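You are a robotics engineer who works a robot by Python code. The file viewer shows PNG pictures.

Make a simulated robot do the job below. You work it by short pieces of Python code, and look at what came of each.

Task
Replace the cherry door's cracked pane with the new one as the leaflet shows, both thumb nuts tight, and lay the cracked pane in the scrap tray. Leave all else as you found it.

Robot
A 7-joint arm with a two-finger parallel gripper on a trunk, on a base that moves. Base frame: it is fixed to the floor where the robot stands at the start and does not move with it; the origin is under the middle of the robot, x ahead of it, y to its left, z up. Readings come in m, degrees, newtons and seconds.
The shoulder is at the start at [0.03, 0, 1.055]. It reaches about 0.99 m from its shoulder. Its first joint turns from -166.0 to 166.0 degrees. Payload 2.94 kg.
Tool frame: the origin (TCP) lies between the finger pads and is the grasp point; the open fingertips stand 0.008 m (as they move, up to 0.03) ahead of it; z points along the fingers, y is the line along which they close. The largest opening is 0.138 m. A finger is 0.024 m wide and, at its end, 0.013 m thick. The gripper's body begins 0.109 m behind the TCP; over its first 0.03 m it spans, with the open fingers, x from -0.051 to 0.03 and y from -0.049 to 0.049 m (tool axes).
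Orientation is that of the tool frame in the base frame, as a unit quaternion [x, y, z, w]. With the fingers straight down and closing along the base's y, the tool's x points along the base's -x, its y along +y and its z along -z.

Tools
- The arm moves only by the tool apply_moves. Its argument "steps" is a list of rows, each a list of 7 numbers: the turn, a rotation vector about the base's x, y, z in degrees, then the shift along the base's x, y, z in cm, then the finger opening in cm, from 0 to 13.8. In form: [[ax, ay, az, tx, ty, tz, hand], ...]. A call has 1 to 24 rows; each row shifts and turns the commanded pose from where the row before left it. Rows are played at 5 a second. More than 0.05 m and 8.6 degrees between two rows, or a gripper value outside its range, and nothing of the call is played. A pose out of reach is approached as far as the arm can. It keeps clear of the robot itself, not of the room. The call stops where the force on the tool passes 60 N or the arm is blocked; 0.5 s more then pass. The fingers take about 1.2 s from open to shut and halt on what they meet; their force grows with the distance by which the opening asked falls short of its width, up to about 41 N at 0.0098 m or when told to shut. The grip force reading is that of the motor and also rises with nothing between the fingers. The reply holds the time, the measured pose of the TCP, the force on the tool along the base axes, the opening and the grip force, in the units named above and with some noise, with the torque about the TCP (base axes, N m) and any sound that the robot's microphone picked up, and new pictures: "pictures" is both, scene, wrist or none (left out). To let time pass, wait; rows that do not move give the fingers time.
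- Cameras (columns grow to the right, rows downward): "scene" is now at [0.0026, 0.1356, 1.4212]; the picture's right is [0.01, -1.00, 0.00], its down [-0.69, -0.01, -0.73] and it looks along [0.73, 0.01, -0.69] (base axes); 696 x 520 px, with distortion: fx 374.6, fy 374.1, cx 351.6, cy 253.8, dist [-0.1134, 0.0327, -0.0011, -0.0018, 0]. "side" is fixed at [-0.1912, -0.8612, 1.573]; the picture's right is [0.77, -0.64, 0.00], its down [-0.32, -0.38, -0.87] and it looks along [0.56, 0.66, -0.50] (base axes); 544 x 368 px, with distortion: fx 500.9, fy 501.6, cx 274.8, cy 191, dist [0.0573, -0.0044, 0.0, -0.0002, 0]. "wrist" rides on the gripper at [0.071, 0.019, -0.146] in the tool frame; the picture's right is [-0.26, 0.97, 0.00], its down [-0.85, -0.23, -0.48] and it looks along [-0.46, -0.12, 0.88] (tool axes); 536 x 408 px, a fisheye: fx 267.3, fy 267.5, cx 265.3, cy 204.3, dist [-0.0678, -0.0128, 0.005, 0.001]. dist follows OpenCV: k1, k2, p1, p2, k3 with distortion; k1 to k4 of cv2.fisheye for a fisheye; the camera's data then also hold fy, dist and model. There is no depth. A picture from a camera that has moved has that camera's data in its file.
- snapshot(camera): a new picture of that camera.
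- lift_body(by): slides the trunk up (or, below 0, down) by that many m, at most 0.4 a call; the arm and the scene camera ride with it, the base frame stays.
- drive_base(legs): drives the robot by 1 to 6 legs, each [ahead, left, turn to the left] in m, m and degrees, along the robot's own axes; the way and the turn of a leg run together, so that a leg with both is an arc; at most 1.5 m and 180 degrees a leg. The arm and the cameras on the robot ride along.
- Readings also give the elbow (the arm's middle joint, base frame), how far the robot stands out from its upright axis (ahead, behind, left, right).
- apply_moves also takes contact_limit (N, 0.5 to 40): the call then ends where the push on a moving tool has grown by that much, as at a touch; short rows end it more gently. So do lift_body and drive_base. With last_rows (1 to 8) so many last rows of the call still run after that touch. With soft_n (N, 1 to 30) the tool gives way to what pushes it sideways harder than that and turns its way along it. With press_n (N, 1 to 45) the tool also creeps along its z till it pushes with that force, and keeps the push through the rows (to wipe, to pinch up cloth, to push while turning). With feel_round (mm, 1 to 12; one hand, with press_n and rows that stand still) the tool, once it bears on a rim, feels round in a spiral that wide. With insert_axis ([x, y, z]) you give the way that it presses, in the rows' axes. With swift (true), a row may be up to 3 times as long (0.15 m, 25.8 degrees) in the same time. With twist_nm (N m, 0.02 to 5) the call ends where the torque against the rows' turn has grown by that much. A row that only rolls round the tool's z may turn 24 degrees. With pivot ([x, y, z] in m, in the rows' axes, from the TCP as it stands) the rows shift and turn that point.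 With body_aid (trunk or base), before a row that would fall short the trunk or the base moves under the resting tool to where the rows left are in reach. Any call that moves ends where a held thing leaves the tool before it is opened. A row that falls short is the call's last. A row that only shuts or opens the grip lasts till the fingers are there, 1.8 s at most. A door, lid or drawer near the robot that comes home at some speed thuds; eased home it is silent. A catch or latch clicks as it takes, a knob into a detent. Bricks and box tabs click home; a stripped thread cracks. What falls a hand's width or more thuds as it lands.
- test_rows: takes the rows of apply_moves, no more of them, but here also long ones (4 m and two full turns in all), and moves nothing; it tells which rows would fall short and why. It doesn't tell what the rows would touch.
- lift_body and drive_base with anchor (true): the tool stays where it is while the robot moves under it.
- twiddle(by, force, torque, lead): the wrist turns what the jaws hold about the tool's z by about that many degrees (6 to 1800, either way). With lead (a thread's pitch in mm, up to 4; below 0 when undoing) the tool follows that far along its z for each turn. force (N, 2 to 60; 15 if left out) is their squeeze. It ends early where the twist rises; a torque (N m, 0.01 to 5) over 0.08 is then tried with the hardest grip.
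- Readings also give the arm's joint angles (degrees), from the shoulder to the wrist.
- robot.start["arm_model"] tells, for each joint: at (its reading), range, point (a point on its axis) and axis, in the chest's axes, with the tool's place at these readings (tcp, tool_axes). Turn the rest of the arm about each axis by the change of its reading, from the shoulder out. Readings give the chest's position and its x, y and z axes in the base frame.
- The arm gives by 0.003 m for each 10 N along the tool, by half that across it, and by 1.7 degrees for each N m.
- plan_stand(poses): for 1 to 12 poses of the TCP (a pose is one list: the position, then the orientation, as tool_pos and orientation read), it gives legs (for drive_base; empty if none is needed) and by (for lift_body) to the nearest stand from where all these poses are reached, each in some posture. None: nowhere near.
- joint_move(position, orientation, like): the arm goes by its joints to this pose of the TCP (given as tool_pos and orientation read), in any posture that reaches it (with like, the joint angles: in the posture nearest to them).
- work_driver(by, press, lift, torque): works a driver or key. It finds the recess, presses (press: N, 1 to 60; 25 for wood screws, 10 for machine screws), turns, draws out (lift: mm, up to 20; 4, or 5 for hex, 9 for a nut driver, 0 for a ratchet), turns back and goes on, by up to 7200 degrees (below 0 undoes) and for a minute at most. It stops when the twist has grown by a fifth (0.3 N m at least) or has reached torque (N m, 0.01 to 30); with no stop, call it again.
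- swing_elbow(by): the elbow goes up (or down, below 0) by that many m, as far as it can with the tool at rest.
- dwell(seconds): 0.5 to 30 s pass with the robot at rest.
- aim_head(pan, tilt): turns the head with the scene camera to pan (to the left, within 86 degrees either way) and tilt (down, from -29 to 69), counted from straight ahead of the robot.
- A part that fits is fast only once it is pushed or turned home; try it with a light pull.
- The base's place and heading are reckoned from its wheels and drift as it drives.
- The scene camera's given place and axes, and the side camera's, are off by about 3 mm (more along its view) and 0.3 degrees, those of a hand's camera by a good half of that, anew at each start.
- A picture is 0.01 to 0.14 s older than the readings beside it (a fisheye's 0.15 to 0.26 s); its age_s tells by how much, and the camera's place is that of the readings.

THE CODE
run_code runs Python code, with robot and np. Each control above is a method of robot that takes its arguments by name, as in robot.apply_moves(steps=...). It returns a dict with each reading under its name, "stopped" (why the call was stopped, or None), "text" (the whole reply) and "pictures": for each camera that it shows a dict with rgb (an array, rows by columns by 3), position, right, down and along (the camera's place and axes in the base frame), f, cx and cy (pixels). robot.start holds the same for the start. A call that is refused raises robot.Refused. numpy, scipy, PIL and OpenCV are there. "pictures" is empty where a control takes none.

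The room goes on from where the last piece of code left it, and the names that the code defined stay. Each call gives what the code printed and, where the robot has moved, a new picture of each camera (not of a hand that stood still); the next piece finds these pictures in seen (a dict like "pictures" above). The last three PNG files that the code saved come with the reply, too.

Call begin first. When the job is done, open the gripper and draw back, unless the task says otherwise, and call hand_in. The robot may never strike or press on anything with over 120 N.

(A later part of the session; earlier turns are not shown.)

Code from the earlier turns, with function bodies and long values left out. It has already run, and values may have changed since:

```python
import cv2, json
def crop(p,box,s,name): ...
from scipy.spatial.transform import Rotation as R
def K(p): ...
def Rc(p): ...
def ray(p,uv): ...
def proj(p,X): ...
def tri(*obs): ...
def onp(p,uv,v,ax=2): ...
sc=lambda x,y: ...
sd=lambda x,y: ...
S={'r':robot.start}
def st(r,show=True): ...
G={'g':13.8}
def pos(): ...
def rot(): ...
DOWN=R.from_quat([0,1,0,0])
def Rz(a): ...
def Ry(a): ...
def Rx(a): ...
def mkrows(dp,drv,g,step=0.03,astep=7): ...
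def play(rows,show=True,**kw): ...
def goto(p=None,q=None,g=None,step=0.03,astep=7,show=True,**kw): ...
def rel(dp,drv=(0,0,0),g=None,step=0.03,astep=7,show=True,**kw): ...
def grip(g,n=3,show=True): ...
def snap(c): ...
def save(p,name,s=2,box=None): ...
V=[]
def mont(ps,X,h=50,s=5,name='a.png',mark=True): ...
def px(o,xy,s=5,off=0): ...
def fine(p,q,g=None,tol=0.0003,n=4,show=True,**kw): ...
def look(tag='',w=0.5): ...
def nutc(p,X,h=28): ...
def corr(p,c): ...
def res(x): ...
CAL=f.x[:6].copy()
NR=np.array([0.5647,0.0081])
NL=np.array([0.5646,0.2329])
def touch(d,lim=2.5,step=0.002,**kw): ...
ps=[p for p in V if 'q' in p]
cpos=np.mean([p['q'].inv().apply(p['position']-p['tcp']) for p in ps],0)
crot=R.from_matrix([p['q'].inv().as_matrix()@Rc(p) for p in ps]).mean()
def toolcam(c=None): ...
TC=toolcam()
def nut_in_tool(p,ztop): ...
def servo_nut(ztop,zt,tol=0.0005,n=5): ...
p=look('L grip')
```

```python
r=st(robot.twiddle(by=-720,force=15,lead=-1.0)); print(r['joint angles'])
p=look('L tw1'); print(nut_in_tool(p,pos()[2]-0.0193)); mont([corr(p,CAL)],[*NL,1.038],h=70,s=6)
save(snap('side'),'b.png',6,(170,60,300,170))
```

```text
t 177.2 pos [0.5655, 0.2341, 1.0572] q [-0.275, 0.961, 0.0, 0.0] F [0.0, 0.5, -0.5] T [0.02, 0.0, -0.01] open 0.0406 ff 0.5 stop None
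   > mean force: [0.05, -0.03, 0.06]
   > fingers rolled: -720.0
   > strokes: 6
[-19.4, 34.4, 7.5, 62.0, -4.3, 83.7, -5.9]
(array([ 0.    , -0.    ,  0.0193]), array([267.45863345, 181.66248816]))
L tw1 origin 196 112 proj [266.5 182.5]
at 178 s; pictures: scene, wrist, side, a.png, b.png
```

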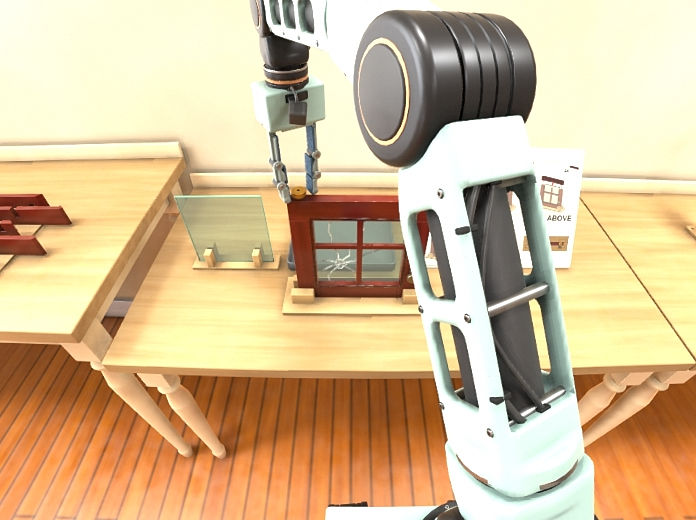

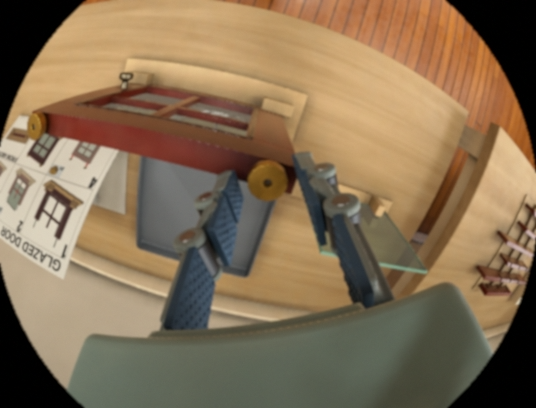

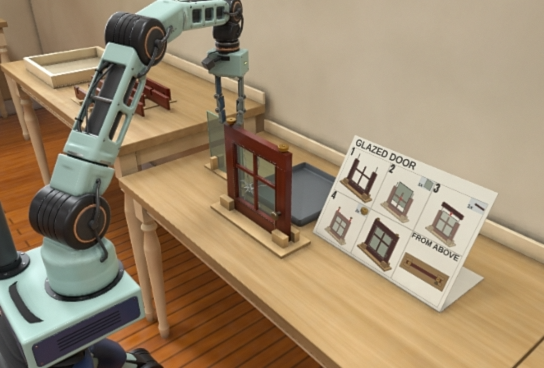

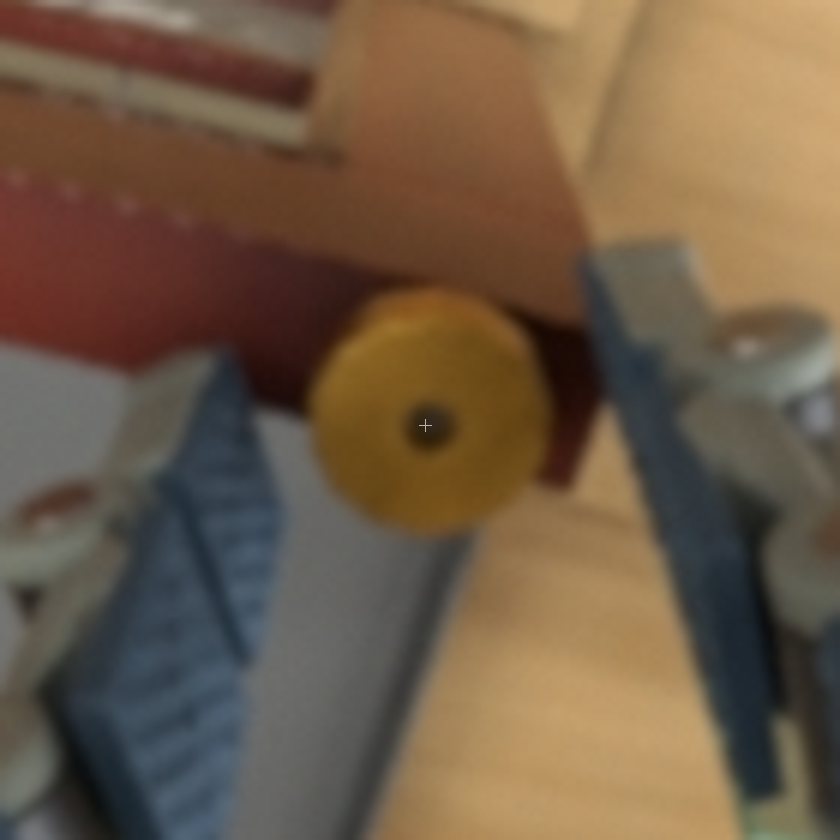

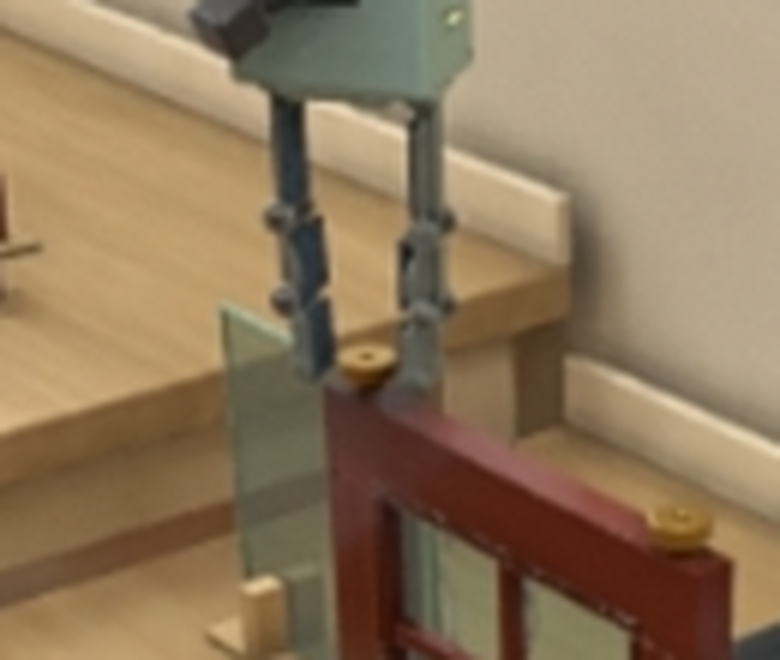

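```python
import time
t0=time.time()
r=st(robot.twiddle(by=-1440,force=15,lead=-1.0)); print(r['joint angles'], time.time()-t0)
p=look('L tw2'); print(nut_in_tool(p,pos()[2]-0.0193)); mont([corr(p,CAL)],[*NL,1.042],h=70,s=6)
save(snap('side'),'b.png',6,(170,60,300,170))
```

```text
t 222.1 pos [0.5639, 0.2331, 1.0631] q [0.995, 0.104, -0.001, 0.0] F [-0.6, 0.0, -0.7] T [-0.01, 0.02, 0.0] open 0.0267 ff 40.9 stop it has come off its thread and is still held
   > fingers rolled: -700.0
   > strokes: 5
   > stopped: it has come off its thread and is still held
[-3.9, 38.4, 37.3, 60.8, -22.1, 87.2, -156.0] 38.69010138511658
code8:11: RuntimeWarning: invalid value encountered in scalar divide
  return np.array([x0+(w*xx).sum()/w.sum(),y0+(w*yy).sum()/w.sum()])
(array([nan, nan, nan]), array([nan, nan]))
L tw2 origin 196 111 proj [266.2 181.4]
at 223 s; pictures: scene, wrist, side, a.png, b.png
```

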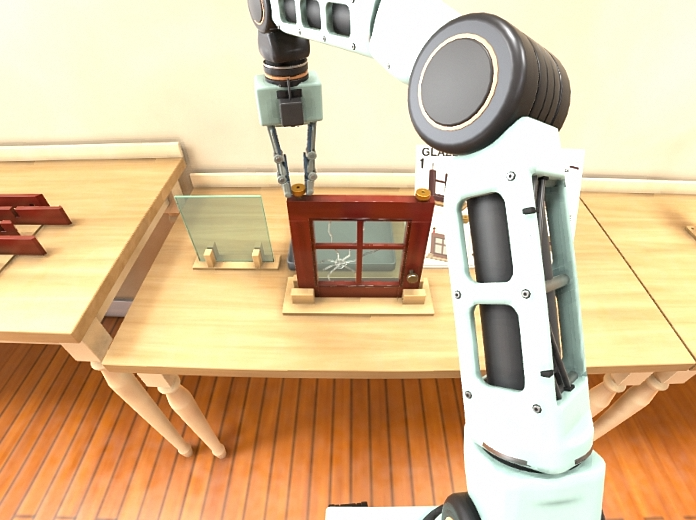

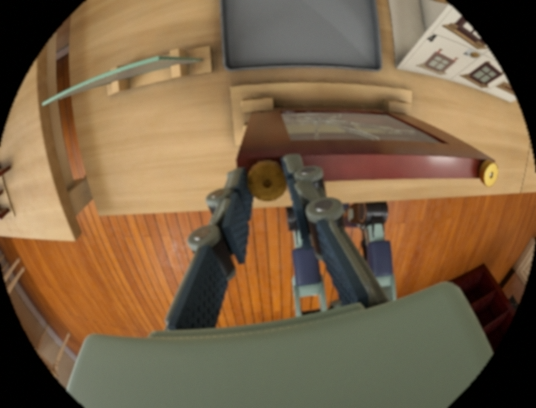

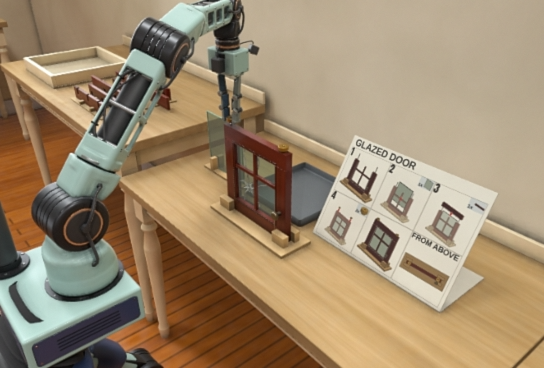

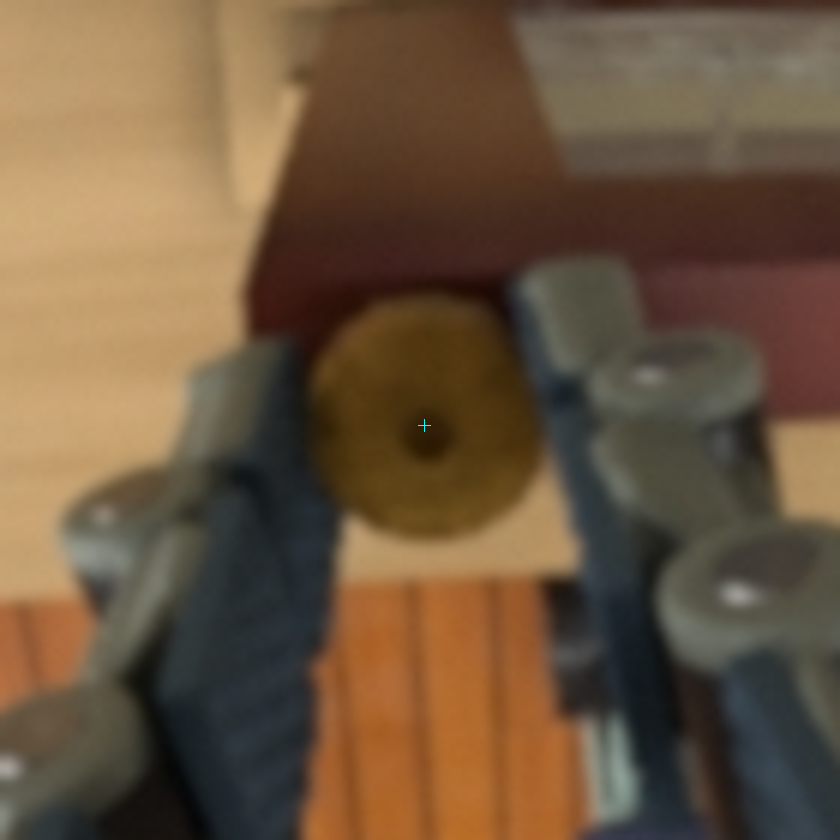

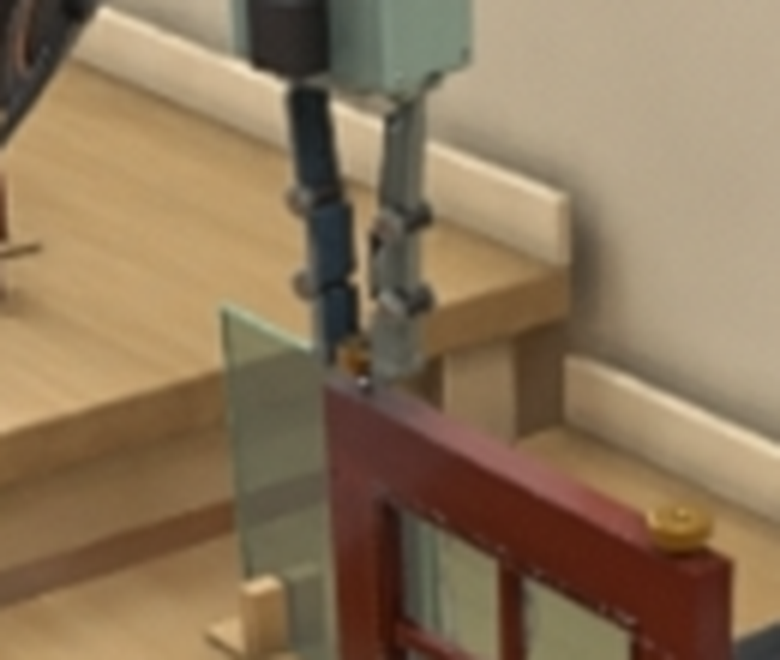

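```python
G['g']=1.5
touch([0,0,0.015],lim=6,step=0.003)
rel([0,0,0.04])
def yaw(): 
    v=(rot()*DOWN.inv()).apply([1,0,0]); return np.degrees(np.arctan2(v[1],v[0]))
print(yaw())
p=look('L off'); mont([corr(p,CAL)],[*NL,1.035],h=70,s=6)
save(snap('side'),'b.png',6,(170,60,300,170))
```

```text
t 224.6 pos [0.5657, 0.2336, 1.0788] q [0.995, 0.104, -0.001, -0.001] F [-0.5, 0.0, -0.4] T [0.02, 0.0, 0.03] open 0.0267 ff 41.0 stop None
   > joints allow a turn about the tool's z of: [350.0, -20.0]
t 225.5 pos [0.5642, 0.232, 1.1202] q [0.995, 0.104, -0.001, -0.001] F [-0.3, -0.3, 0.1] T [-0.03, 0.03, 0.0] open 0.0267 ff 41.0 stop None
   > joints allow a turn about the tool's z of: [350.0, -20.0]
-168.06581273267662
L off origin 196 83 proj [265.9 152.6]
at 227 s; pictures: scene, wrist, side, a.png, b.png
```

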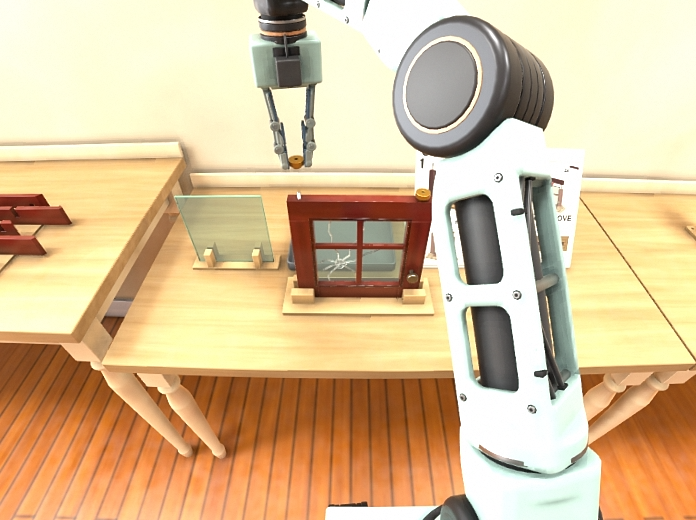

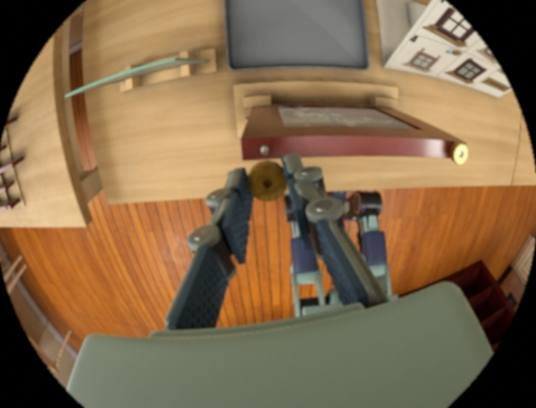

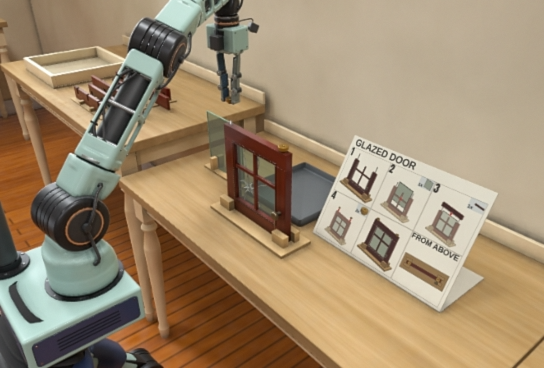

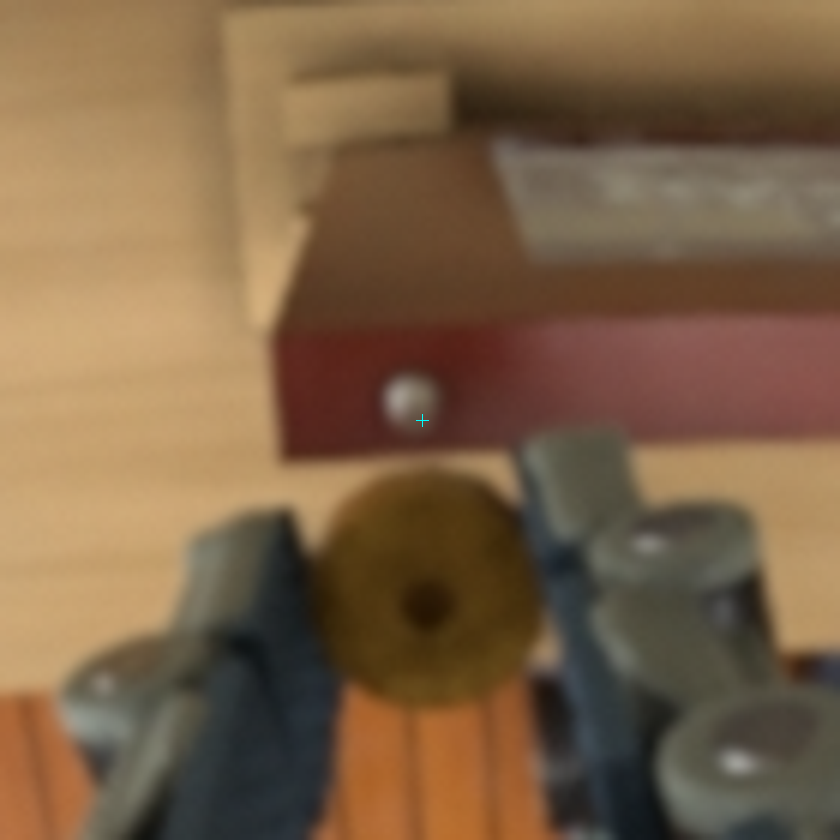

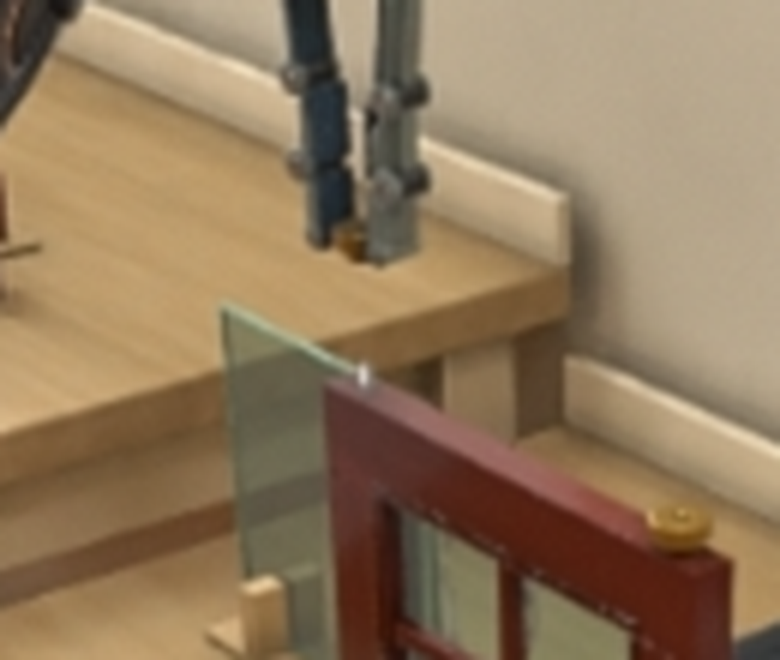

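```python
rel([0,0,0],[0,0,-(yaw()%360)],show=False); print(yaw())
goto([0.45,0.36,1.11],DOWN,show=False); goto([0.45,0.36,0.785],DOWN)
touch([0,0,-0.02],lim=2.5,step=0.0015)
p=look('L down'); save(p,'a.png',6,(196,112,336,252))
```

```text
0.11482104772023606
t 237.2 pos [0.4502, 0.3605, 0.7854] q [-0.001, 1.0, 0.001, 0.001] F [0.2, -1.0, -0.5] T [0.01, -0.03, -0.01] open 0.0267 ff 40.5 stop None
   > joints allow a turn about the tool's z of: [170.0, -250.0]
t 239.9 pos [0.4511, 0.3602, 0.772] q [-0.001, 1.0, 0.001, 0.0] F [0.0, -0.9, -0.2] T [0.03, -0.01, 0.01] open 0.0267 ff 40.8 stop stopped in row 11: the force on the tool changed by as much as was asked; the commanded pose now lies on the row's line, as far along as the tool got
   > joints allow a turn about the tool's z of: [170.0, -250.0]
   > stopped in row 11: the force on the tool changed by as much as was asked; the commanded pose now lies on the row's line, as far along as the tool got
at 241 s; pictures: scene, wrist, side, a.png
```

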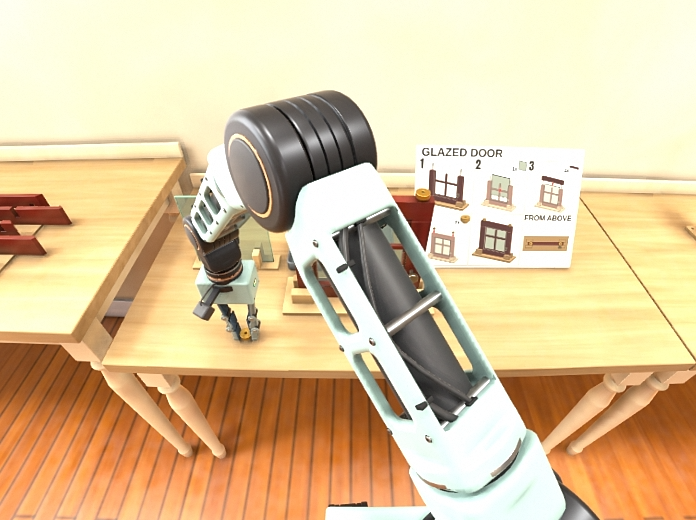

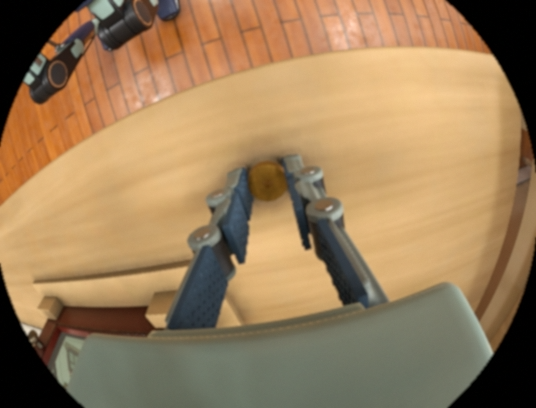

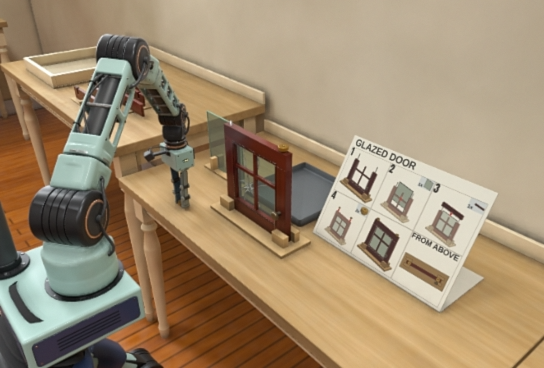

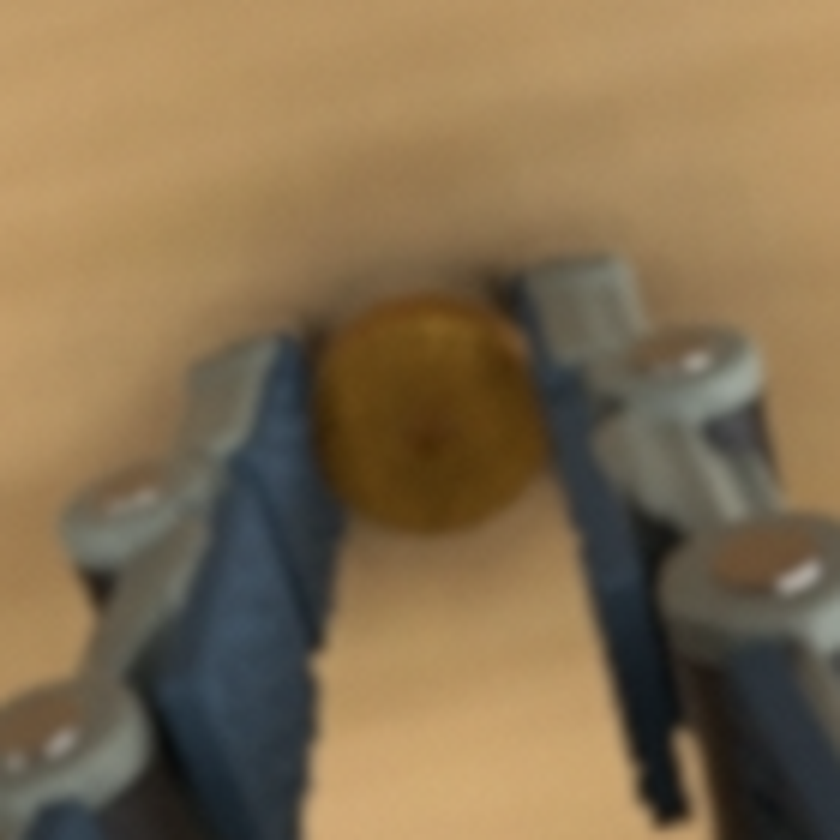

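```python
grip(4.2,3); PL=pos().copy()
rel([0,0,0.03],step=0.01,show=False); p=look('L placed'); save(p,'b.png',6,(196,102,336,242))
goto([0.45,0.36,1.11],DOWN,show=False); goto([*NR,1.11],DOWN,show=False); goto([*NR,1.075],DOWN)
p=servo_nut(1.0362,1.056)
grip(2.4,4)
p=look('R grip'); mont([corr(p,CAL)],[*NR,1.0362],h=70,s=6)
```

```text
t 241.9 pos [0.4515, 0.3581, 0.7731] q [-0.001, 1.0, 0.001, 0.0] F [-0.1, 0.2, -1.0] T [-0.03, -0.01, 0.0] open 0.042 ff 0.0 stop None
   > mean force: [0.02, 0.0, 0.1]
   > joints allow a turn about the tool's z of: [170.0, -250.0]
t 250.6 pos [0.5648, 0.0088, 1.0766] q [0.002, 1.0, -0.004, 0.001] F [-0.2, -1.0, 0.7] T [-0.02, -0.02, 0.01] open 0.042 ff 0.2 stop None
   > joints allow a turn about the tool's z of: [210.0, -210.0]
  off [ 0.  -1.7] dz -20.3 [0.5648 0.0087 1.0763]
  off [0.4 0.8] dz 1.7 [0.5651 0.0071 1.0543]
  off [-1.  -0.6] dz -0.5 [0.5637 0.0073 1.0565]
  off [-0.1  0.5] dz -0.4 [0.5643 0.007  1.0564]
t 257.6 pos [0.5638, 0.0097, 1.0563] q [0.002, 1.0, -0.004, 0.001] F [-0.5, 3.2, 0.6] T [0.06, 0.0, -0.01] open 0.0266 ff 8.9 stop None
   > mean force: [-0.28, 1.59, 0.14]
   > joints allow a turn about the tool's z of: [210.0, -210.0]
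R grip origin 196 112 proj [266.3 181.9]
at 259 s; pictures: scene, wrist, side, b.png, a.png
```

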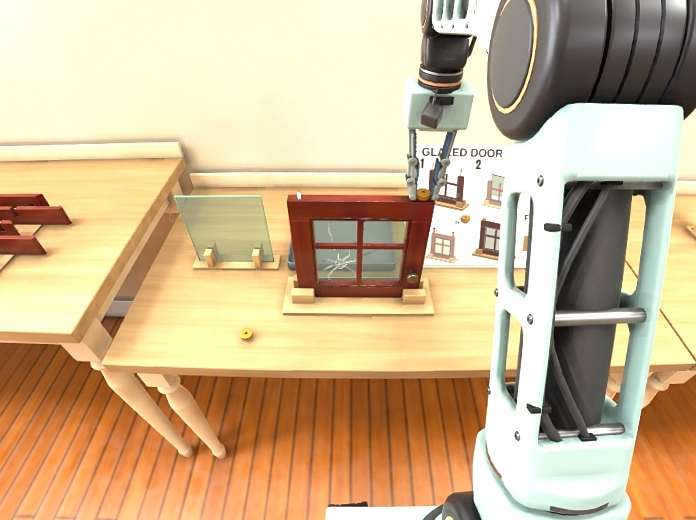

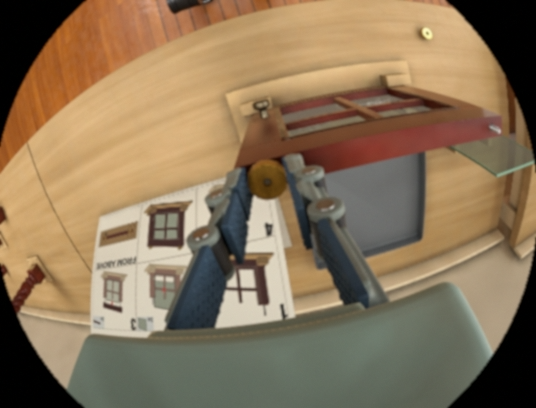

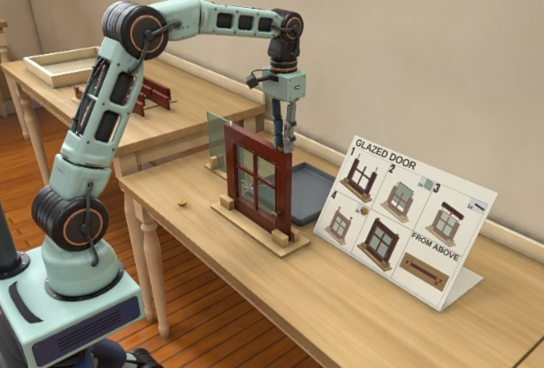

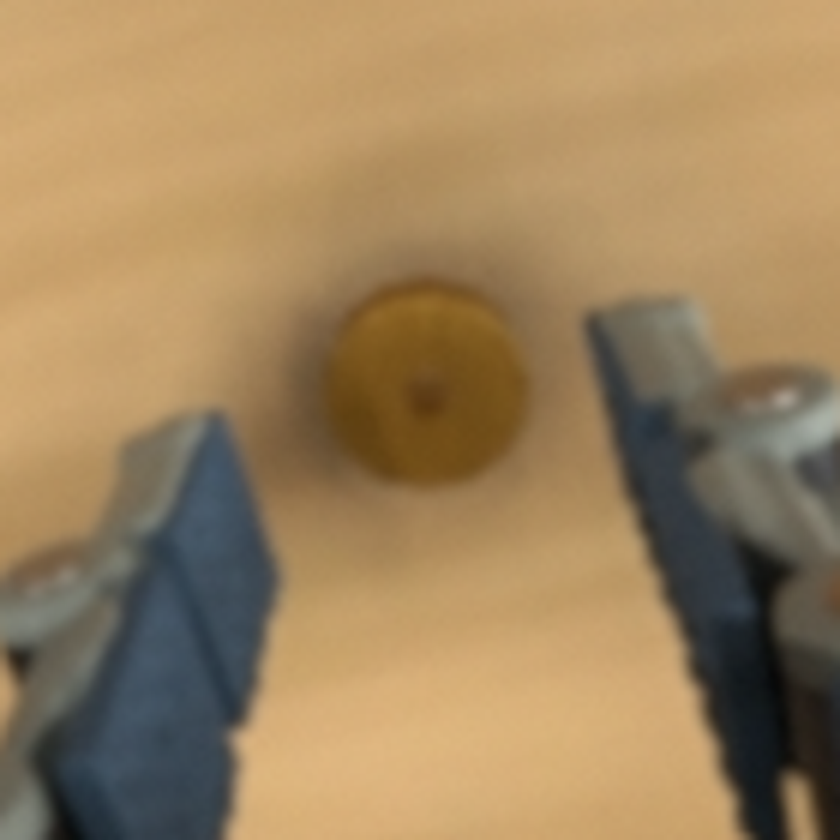

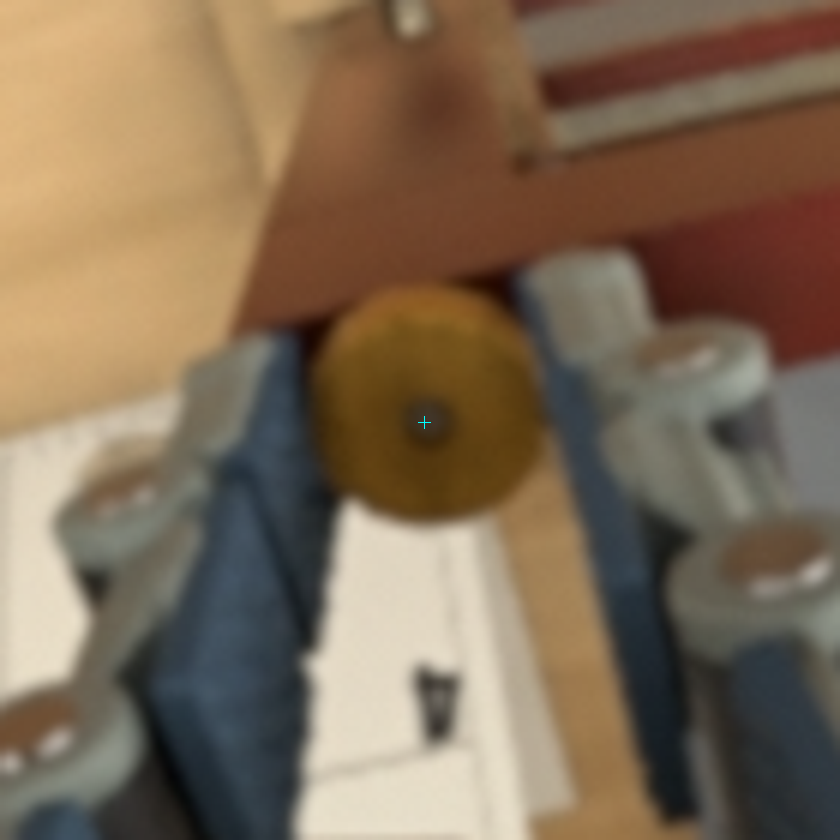

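```python
grip(1.5,3)
for i in range(7):
    r=play([[0,0,2 if i<4 else 7,0,0,0,G['g']]],show=False); print(r['torque'],r['force'],r['opening'],r['finger_force'])
r=st(robot.twiddle(by=-1800,force=15,lead=-1.0)); print(r['joint angles'],yaw())
p=look('R tw'); mont([corr(p,CAL)],[*NR,1.042],h=70,s=6)
save(snap('side'),'b.png',6,(220,90,350,200))
```

```text
t 259.6 pos [0.5638, 0.0097, 1.0563] q [0.002, 1.0, -0.002, 0.003] F [-1.3, 3.2, 0.5] T [0.04, 0.02, -0.01] open 0.0266 ff 37.4 stop None
   > mean force: [-0.03, 2.55, -0.09]
   > joints allow a turn about the tool's z of: [210.0, -210.0]
[0.0, -0.02, -0.07] [0.7, 3.8, 1.1] 0.0266 37.9
[0.0, 0.01, -0.09] [-0.2, 2.7, 0.2] 0.0266 37.8
[-0.02, -0.01, -0.07] [-0.7, 1.6, 0.0] 0.0266 37.7
[0.02, 0.02, -0.06] [-0.6, 3.3, -0.8] 0.0266 37.7
[0.03, -0.02, -0.08] [-0.2, 2.4, 0.2] 0.0266 38.2
[0.02, -0.02, -0.01] [0.0, 2.6, 0.6] 0.0266 37.6
[-0.01, -0.01, 0.01] [-0.1, 2.5, 0.0] 0.0266 37.8
t 331.6 pos [0.5664, 0.0074, 1.0602] q [0.997, 0.08, 0.002, -0.002] F [-0.1, 0.9, -0.3] T [-0.04, 0.01, -0.01] open 0.0406 ff 0.0 stop None
   > mean force: [0.04, 0.05, 0.14]
   > fingers rolled: -1060.0
   > strokes: 7
[29.6, 31.5, 47.3, 76.3, -22.7, 81.5, -172.6] -170.8252010135475
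R tw origin 195 114 proj [265.2 183.7]
at 333 s; pictures: scene, wrist, side, a.png, b.png
```

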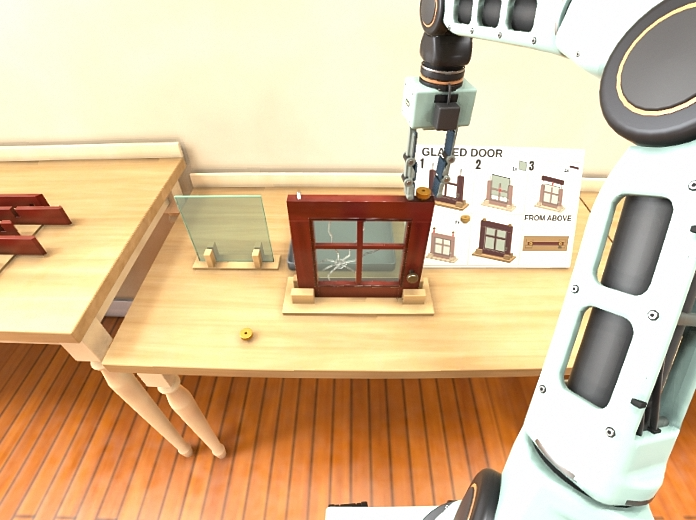

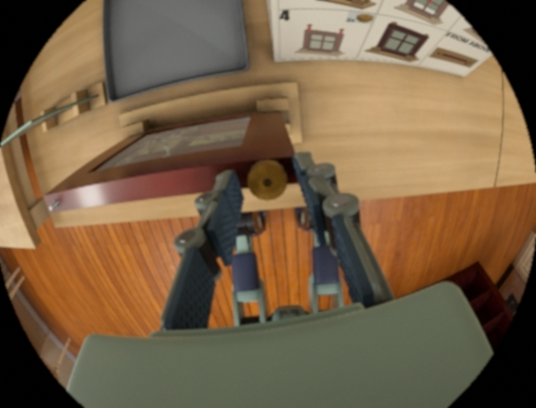

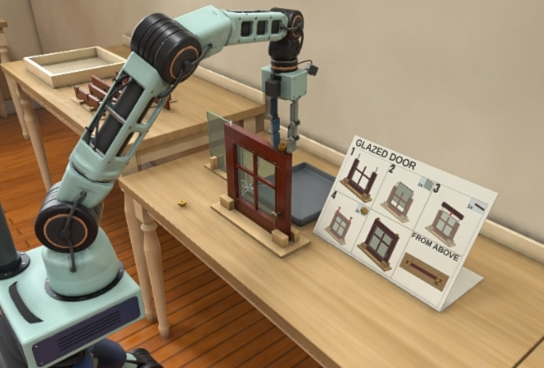

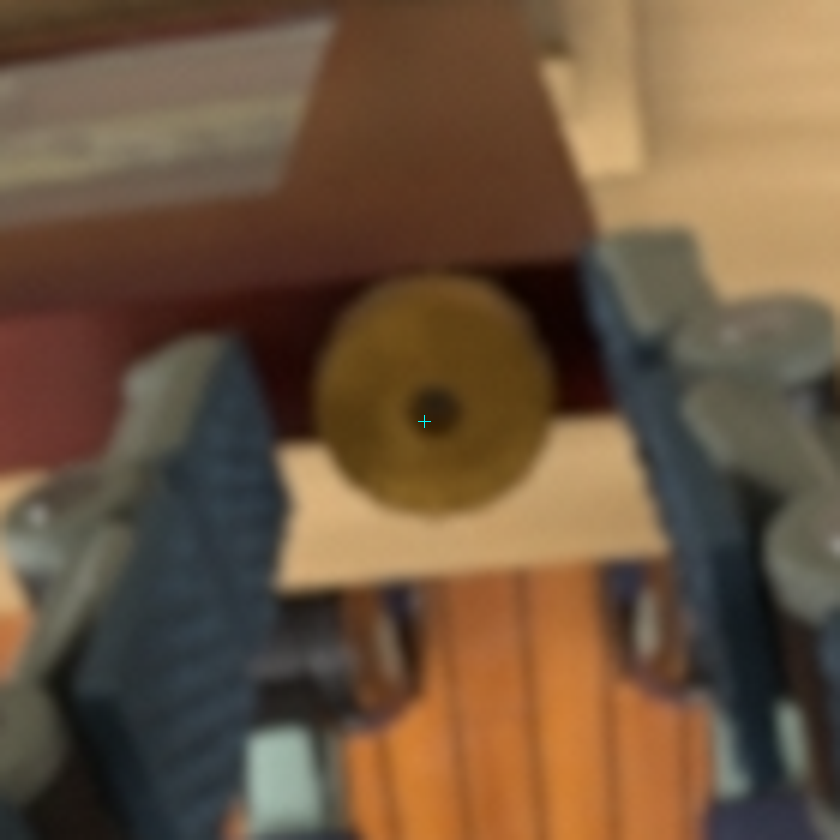

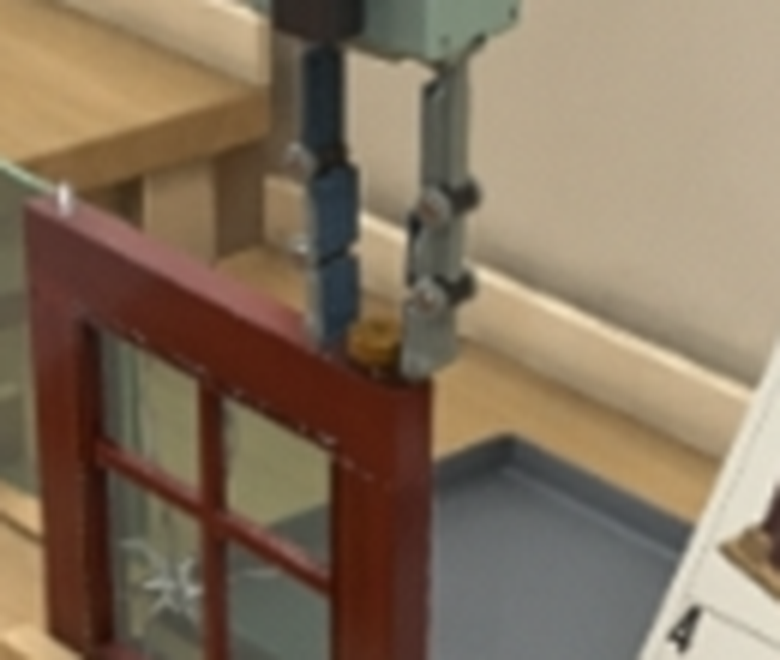

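```python
G['g']=4.06
rel([0,0,0],[0,0,-(yaw()%360)],show=False); print(yaw(),pos())
p=look('R tw'); print(nut_in_tool(p,1.0393))
r=st(robot.twiddle(by=-900,force=15,lead=-1.0)); print(r['joint angles'],yaw())
p=look('R tw'); mont([corr(p,CAL)],[*NR,1.042],h=70,s=6)
save(snap('side'),'b.png',6,(220,90,350,200))
```

```text
-0.3437750208394889 [0.5667 0.0071 1.0603]
(array([nan, nan, nan]), array([nan, nan]))
t 401.0 pos [0.5642, 0.0072, 1.0623] q [-0.433, 0.901, -0.003, -0.007] F [0.0, -1.0, 0.7] T [-0.01, 0.0, -0.03] open 0.0385 ff 0.1 stop None
   > mean force: [-0.01, -0.26, 0.13]
   > fingers rolled: -634.0
   > strokes: 8
[10.8, 26.5, 17.7, 75.0, -8.4, 80.3, -44.7] 51.33603663847241
R tw origin 196 114 proj [265.7 184.3]
at 402 s; pictures: scene, wrist, side, a.png, b.png
```

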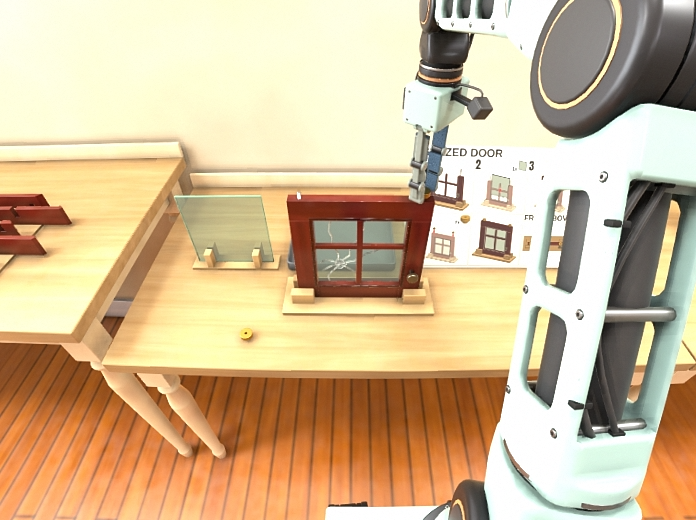

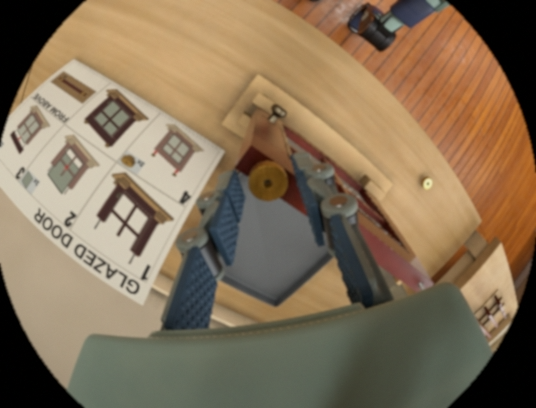

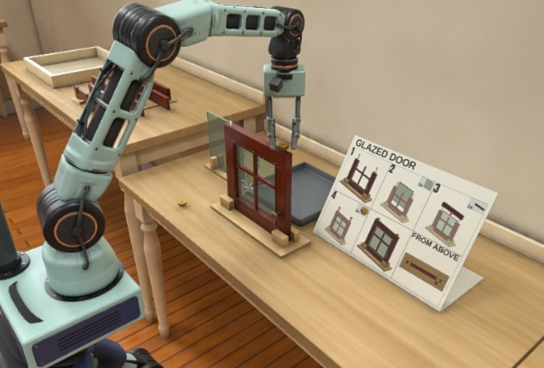

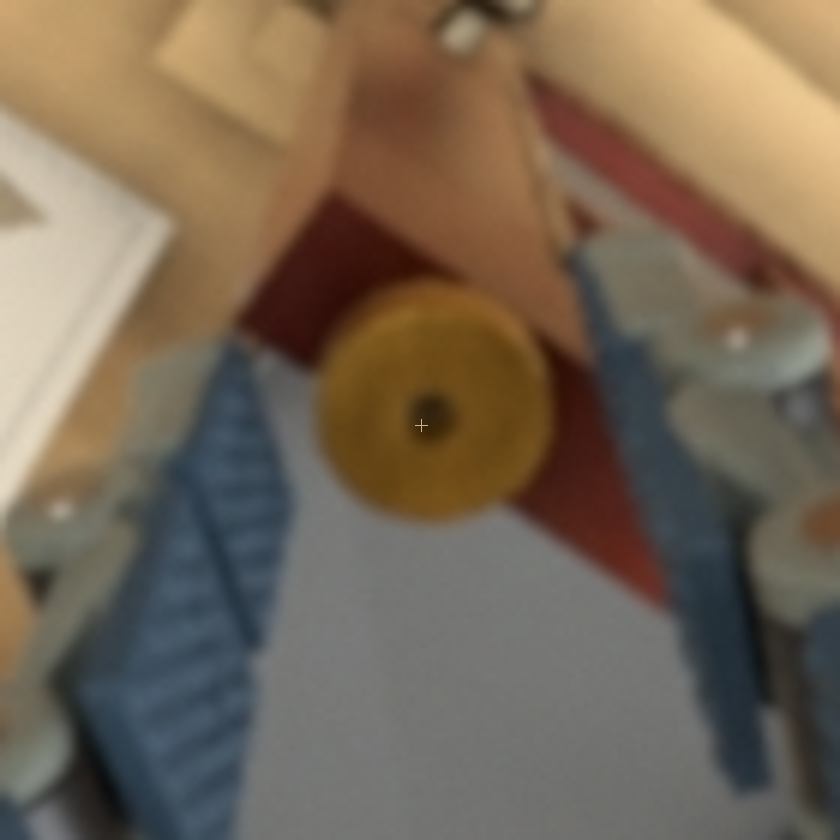

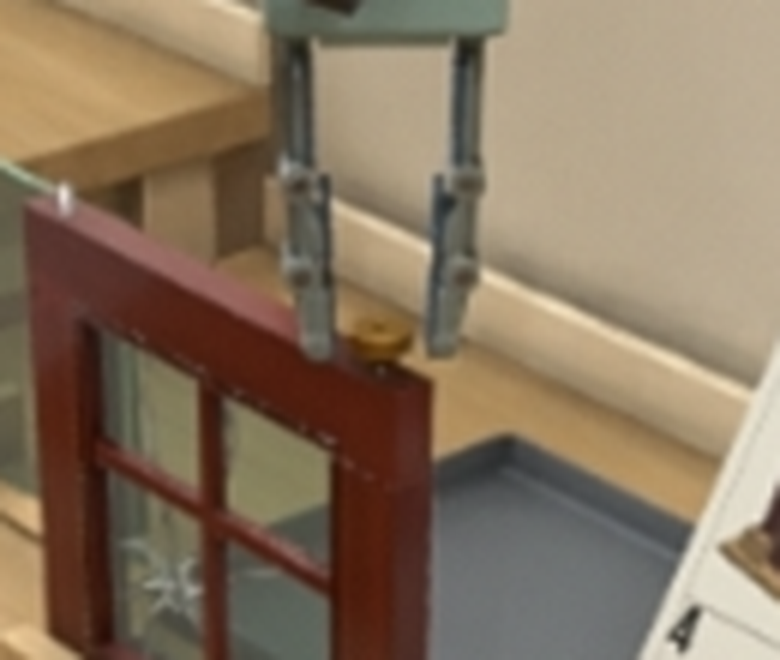

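```python
from scipy.ndimage import map_coordinates
def samp(img,u): return np.stack([map_coordinates(img[...,c],[u[:,1],u[:,0]],order=1) for c in range(3)],1)
def disc(p,d,r0=0.0134,rng=0.005,c0=(0,0)):
    img=cv2.GaussianBlur(p['rgb'].astype(np.float32),(0,0),0.6)
    th=np.radians(np.arange(95,296,6)); D=np.c_[np.cos(th),np.sin(th),0*th]
    def score(c,r=r0):
        C=np.array([c[0],c[1],d]); a=samp(img,proj(TC,C+D*(r-0.0007))); b=samp(img,proj(TC,C+D*(r+0.0007)))
        f=lambda v:(v[:,1]-v[:,2])/(v.sum(1)+30)
        return np.clip(f(a)-f(b),-0.1,0.15).mean()
    c=np.array(c0,float)
    for s,n in ((0.001,int(rng/0.001)),(0.00025,4),(0.0001,2)):
        c=max([c+s*np.array([i,j]) for i in range(-n,n+1) for j in range(-n,n+1)],key=score)
    return c,score(c)
for q in V:
    if q['tag'] in('L grip','R grip'): print(q['tag'],disc(q,q['tcp'][2]-1.0362),nut_in_tool(q,1.0362)[0])
def servo_nut(ztop,zt,q=None,tol=0.0005,n=6):
    for i in range(n):
        p=look('servo'); e,s=disc(p,pos()[2]-ztop); dz=zt-pos()[2]
        print('  off',(e[:2]*1000).round(1),'dz',round(dz*1000,1),pos(),round(s,3))
        if np.abs(e[:2]).max()<=tol and abs(dz)<0.001: break
        d=rot().apply([e[0],e[1],0]); d[2]=dz
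        rel(d*(1 if i==0 else 0.8),step=0.008,show=False)
    return p
G['g']=4.0
goto(None,DOWN,show=False)
servo_nut(1.041,1.060)
grip(1.5,4)
touch([0,0,0.004],lim=4,step=0.001); st(robot.dwell(seconds=0.5))
save(snap('side'),'b.png',6,(220,90,350,200))
```

```text
L grip (array([ 0.0005, -0.0004]), np.float32(0.103638716)) [-0.0001 -0.0006  0.0193]
R grip (array([ 0.001  , -0.00025]), np.float32(0.09441781)) [ 0.0001 -0.0004  0.0201]
  off [0.6 1. ] dz -2.9 [0.5643 0.007  1.0629] 0.065
  off [ 0.4 -0.1] dz 1.4 [0.563  0.008  1.0586] 0.063
  off [ 0.2 -0.1] dz -0.2 [0.5632 0.0083 1.0602] 0.064
t 409.3 pos [0.5632, 0.0079, 1.0601] q [-0.002, 1.0, 0.0, 0.0] F [-0.1, 0.5, 1.3] T [0.01, -0.02, 0.0] open 0.0248 ff 35.7 stop None
   > mean force: [0.2, 0.03, 0.06]
   > joints allow a turn about the tool's z of: [180.0, -210.0]
t 410.5 pos [0.5636, 0.0083, 1.0635] q [-0.002, 1.0, 0.0, 0.0] F [0.0, -0.6, -1.3] T [-0.02, 0.05, 0.03] open 0.0248 ff 35.8 stop None
   > joints allow a turn about the tool's z of: [180.0, -210.0]
t 411.0 pos [0.5636, 0.0083, 1.0637] q [-0.002, 1.0, 0.0, 0.0] F [1.0, -0.8, -0.3] T [-0.03, -0.01, 0.0] open 0.0248 ff 35.9 stop None
   > mean force: [-0.05, -0.37, -0.64]
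at 411 s; pictures: scene, wrist, side, b.png
```

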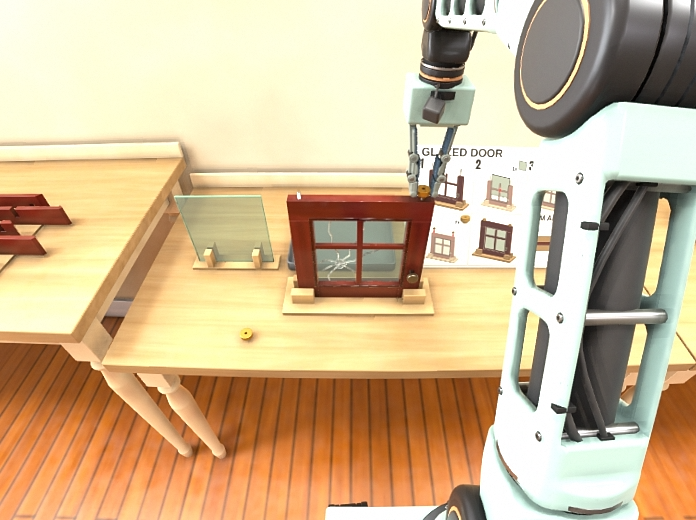

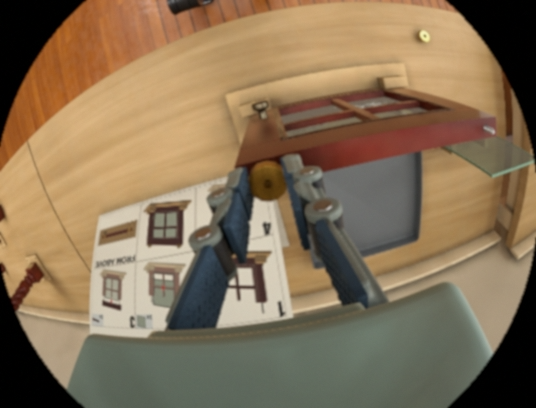

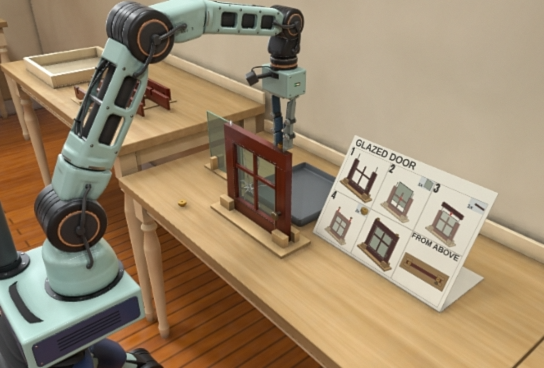

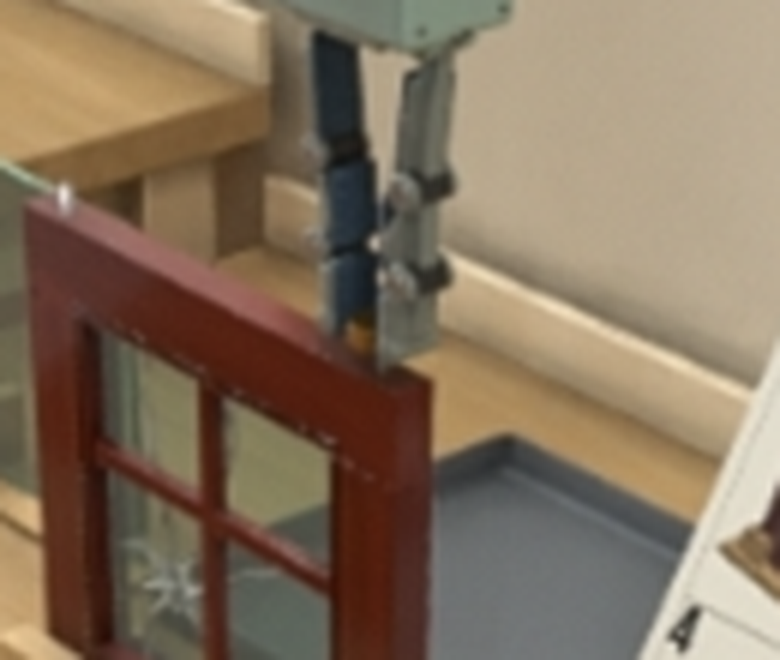

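```python
touch([0,0,0.014],lim=4,step=0.002); st(robot.dwell(seconds=0.5))
if not S['r']['stopped'] and abs(S['r']['force'][2])<2:
    rel([0,0,0.04])
p=look('R off'); mont([corr(p,CAL)],[*NR,1.035],h=70,s=6)
save(snap('side'),'b.png',6,(220,70,350,180))
```

```text
t 412.8 pos [0.5634, 0.0097, 1.0786] q [-0.002, 1.0, 0.0, 0.0] F [0.2, 0.1, -0.5] T [0.0, -0.03, 0.03] open 0.0248 ff 35.6 stop None
   > joints allow a turn about the tool's z of: [180.0, -210.0]
t 413.3 pos [0.5635, 0.0097, 1.0786] q [-0.002, 1.0, 0.0, 0.0] F [-0.1, 0.5, -1.1] T [0.0, -0.01, -0.02] open 0.0248 ff 35.3 stop None
   > mean force: [-0.03, -0.14, -0.44]
t 414.1 pos [0.5603, 0.0098, 1.119] q [-0.002, 1.0, 0.0, 0.001] F [-0.4, 0.9, -0.2] T [0.0, -0.03, -0.02] open 0.0248 ff 36.2 stop None
   > joints allow a turn about the tool's z of: [180.0, -190.0]
R off origin 196 88 proj [266.  157.7]
at 415 s; pictures: scene, wrist, side, a.png, b.png
```

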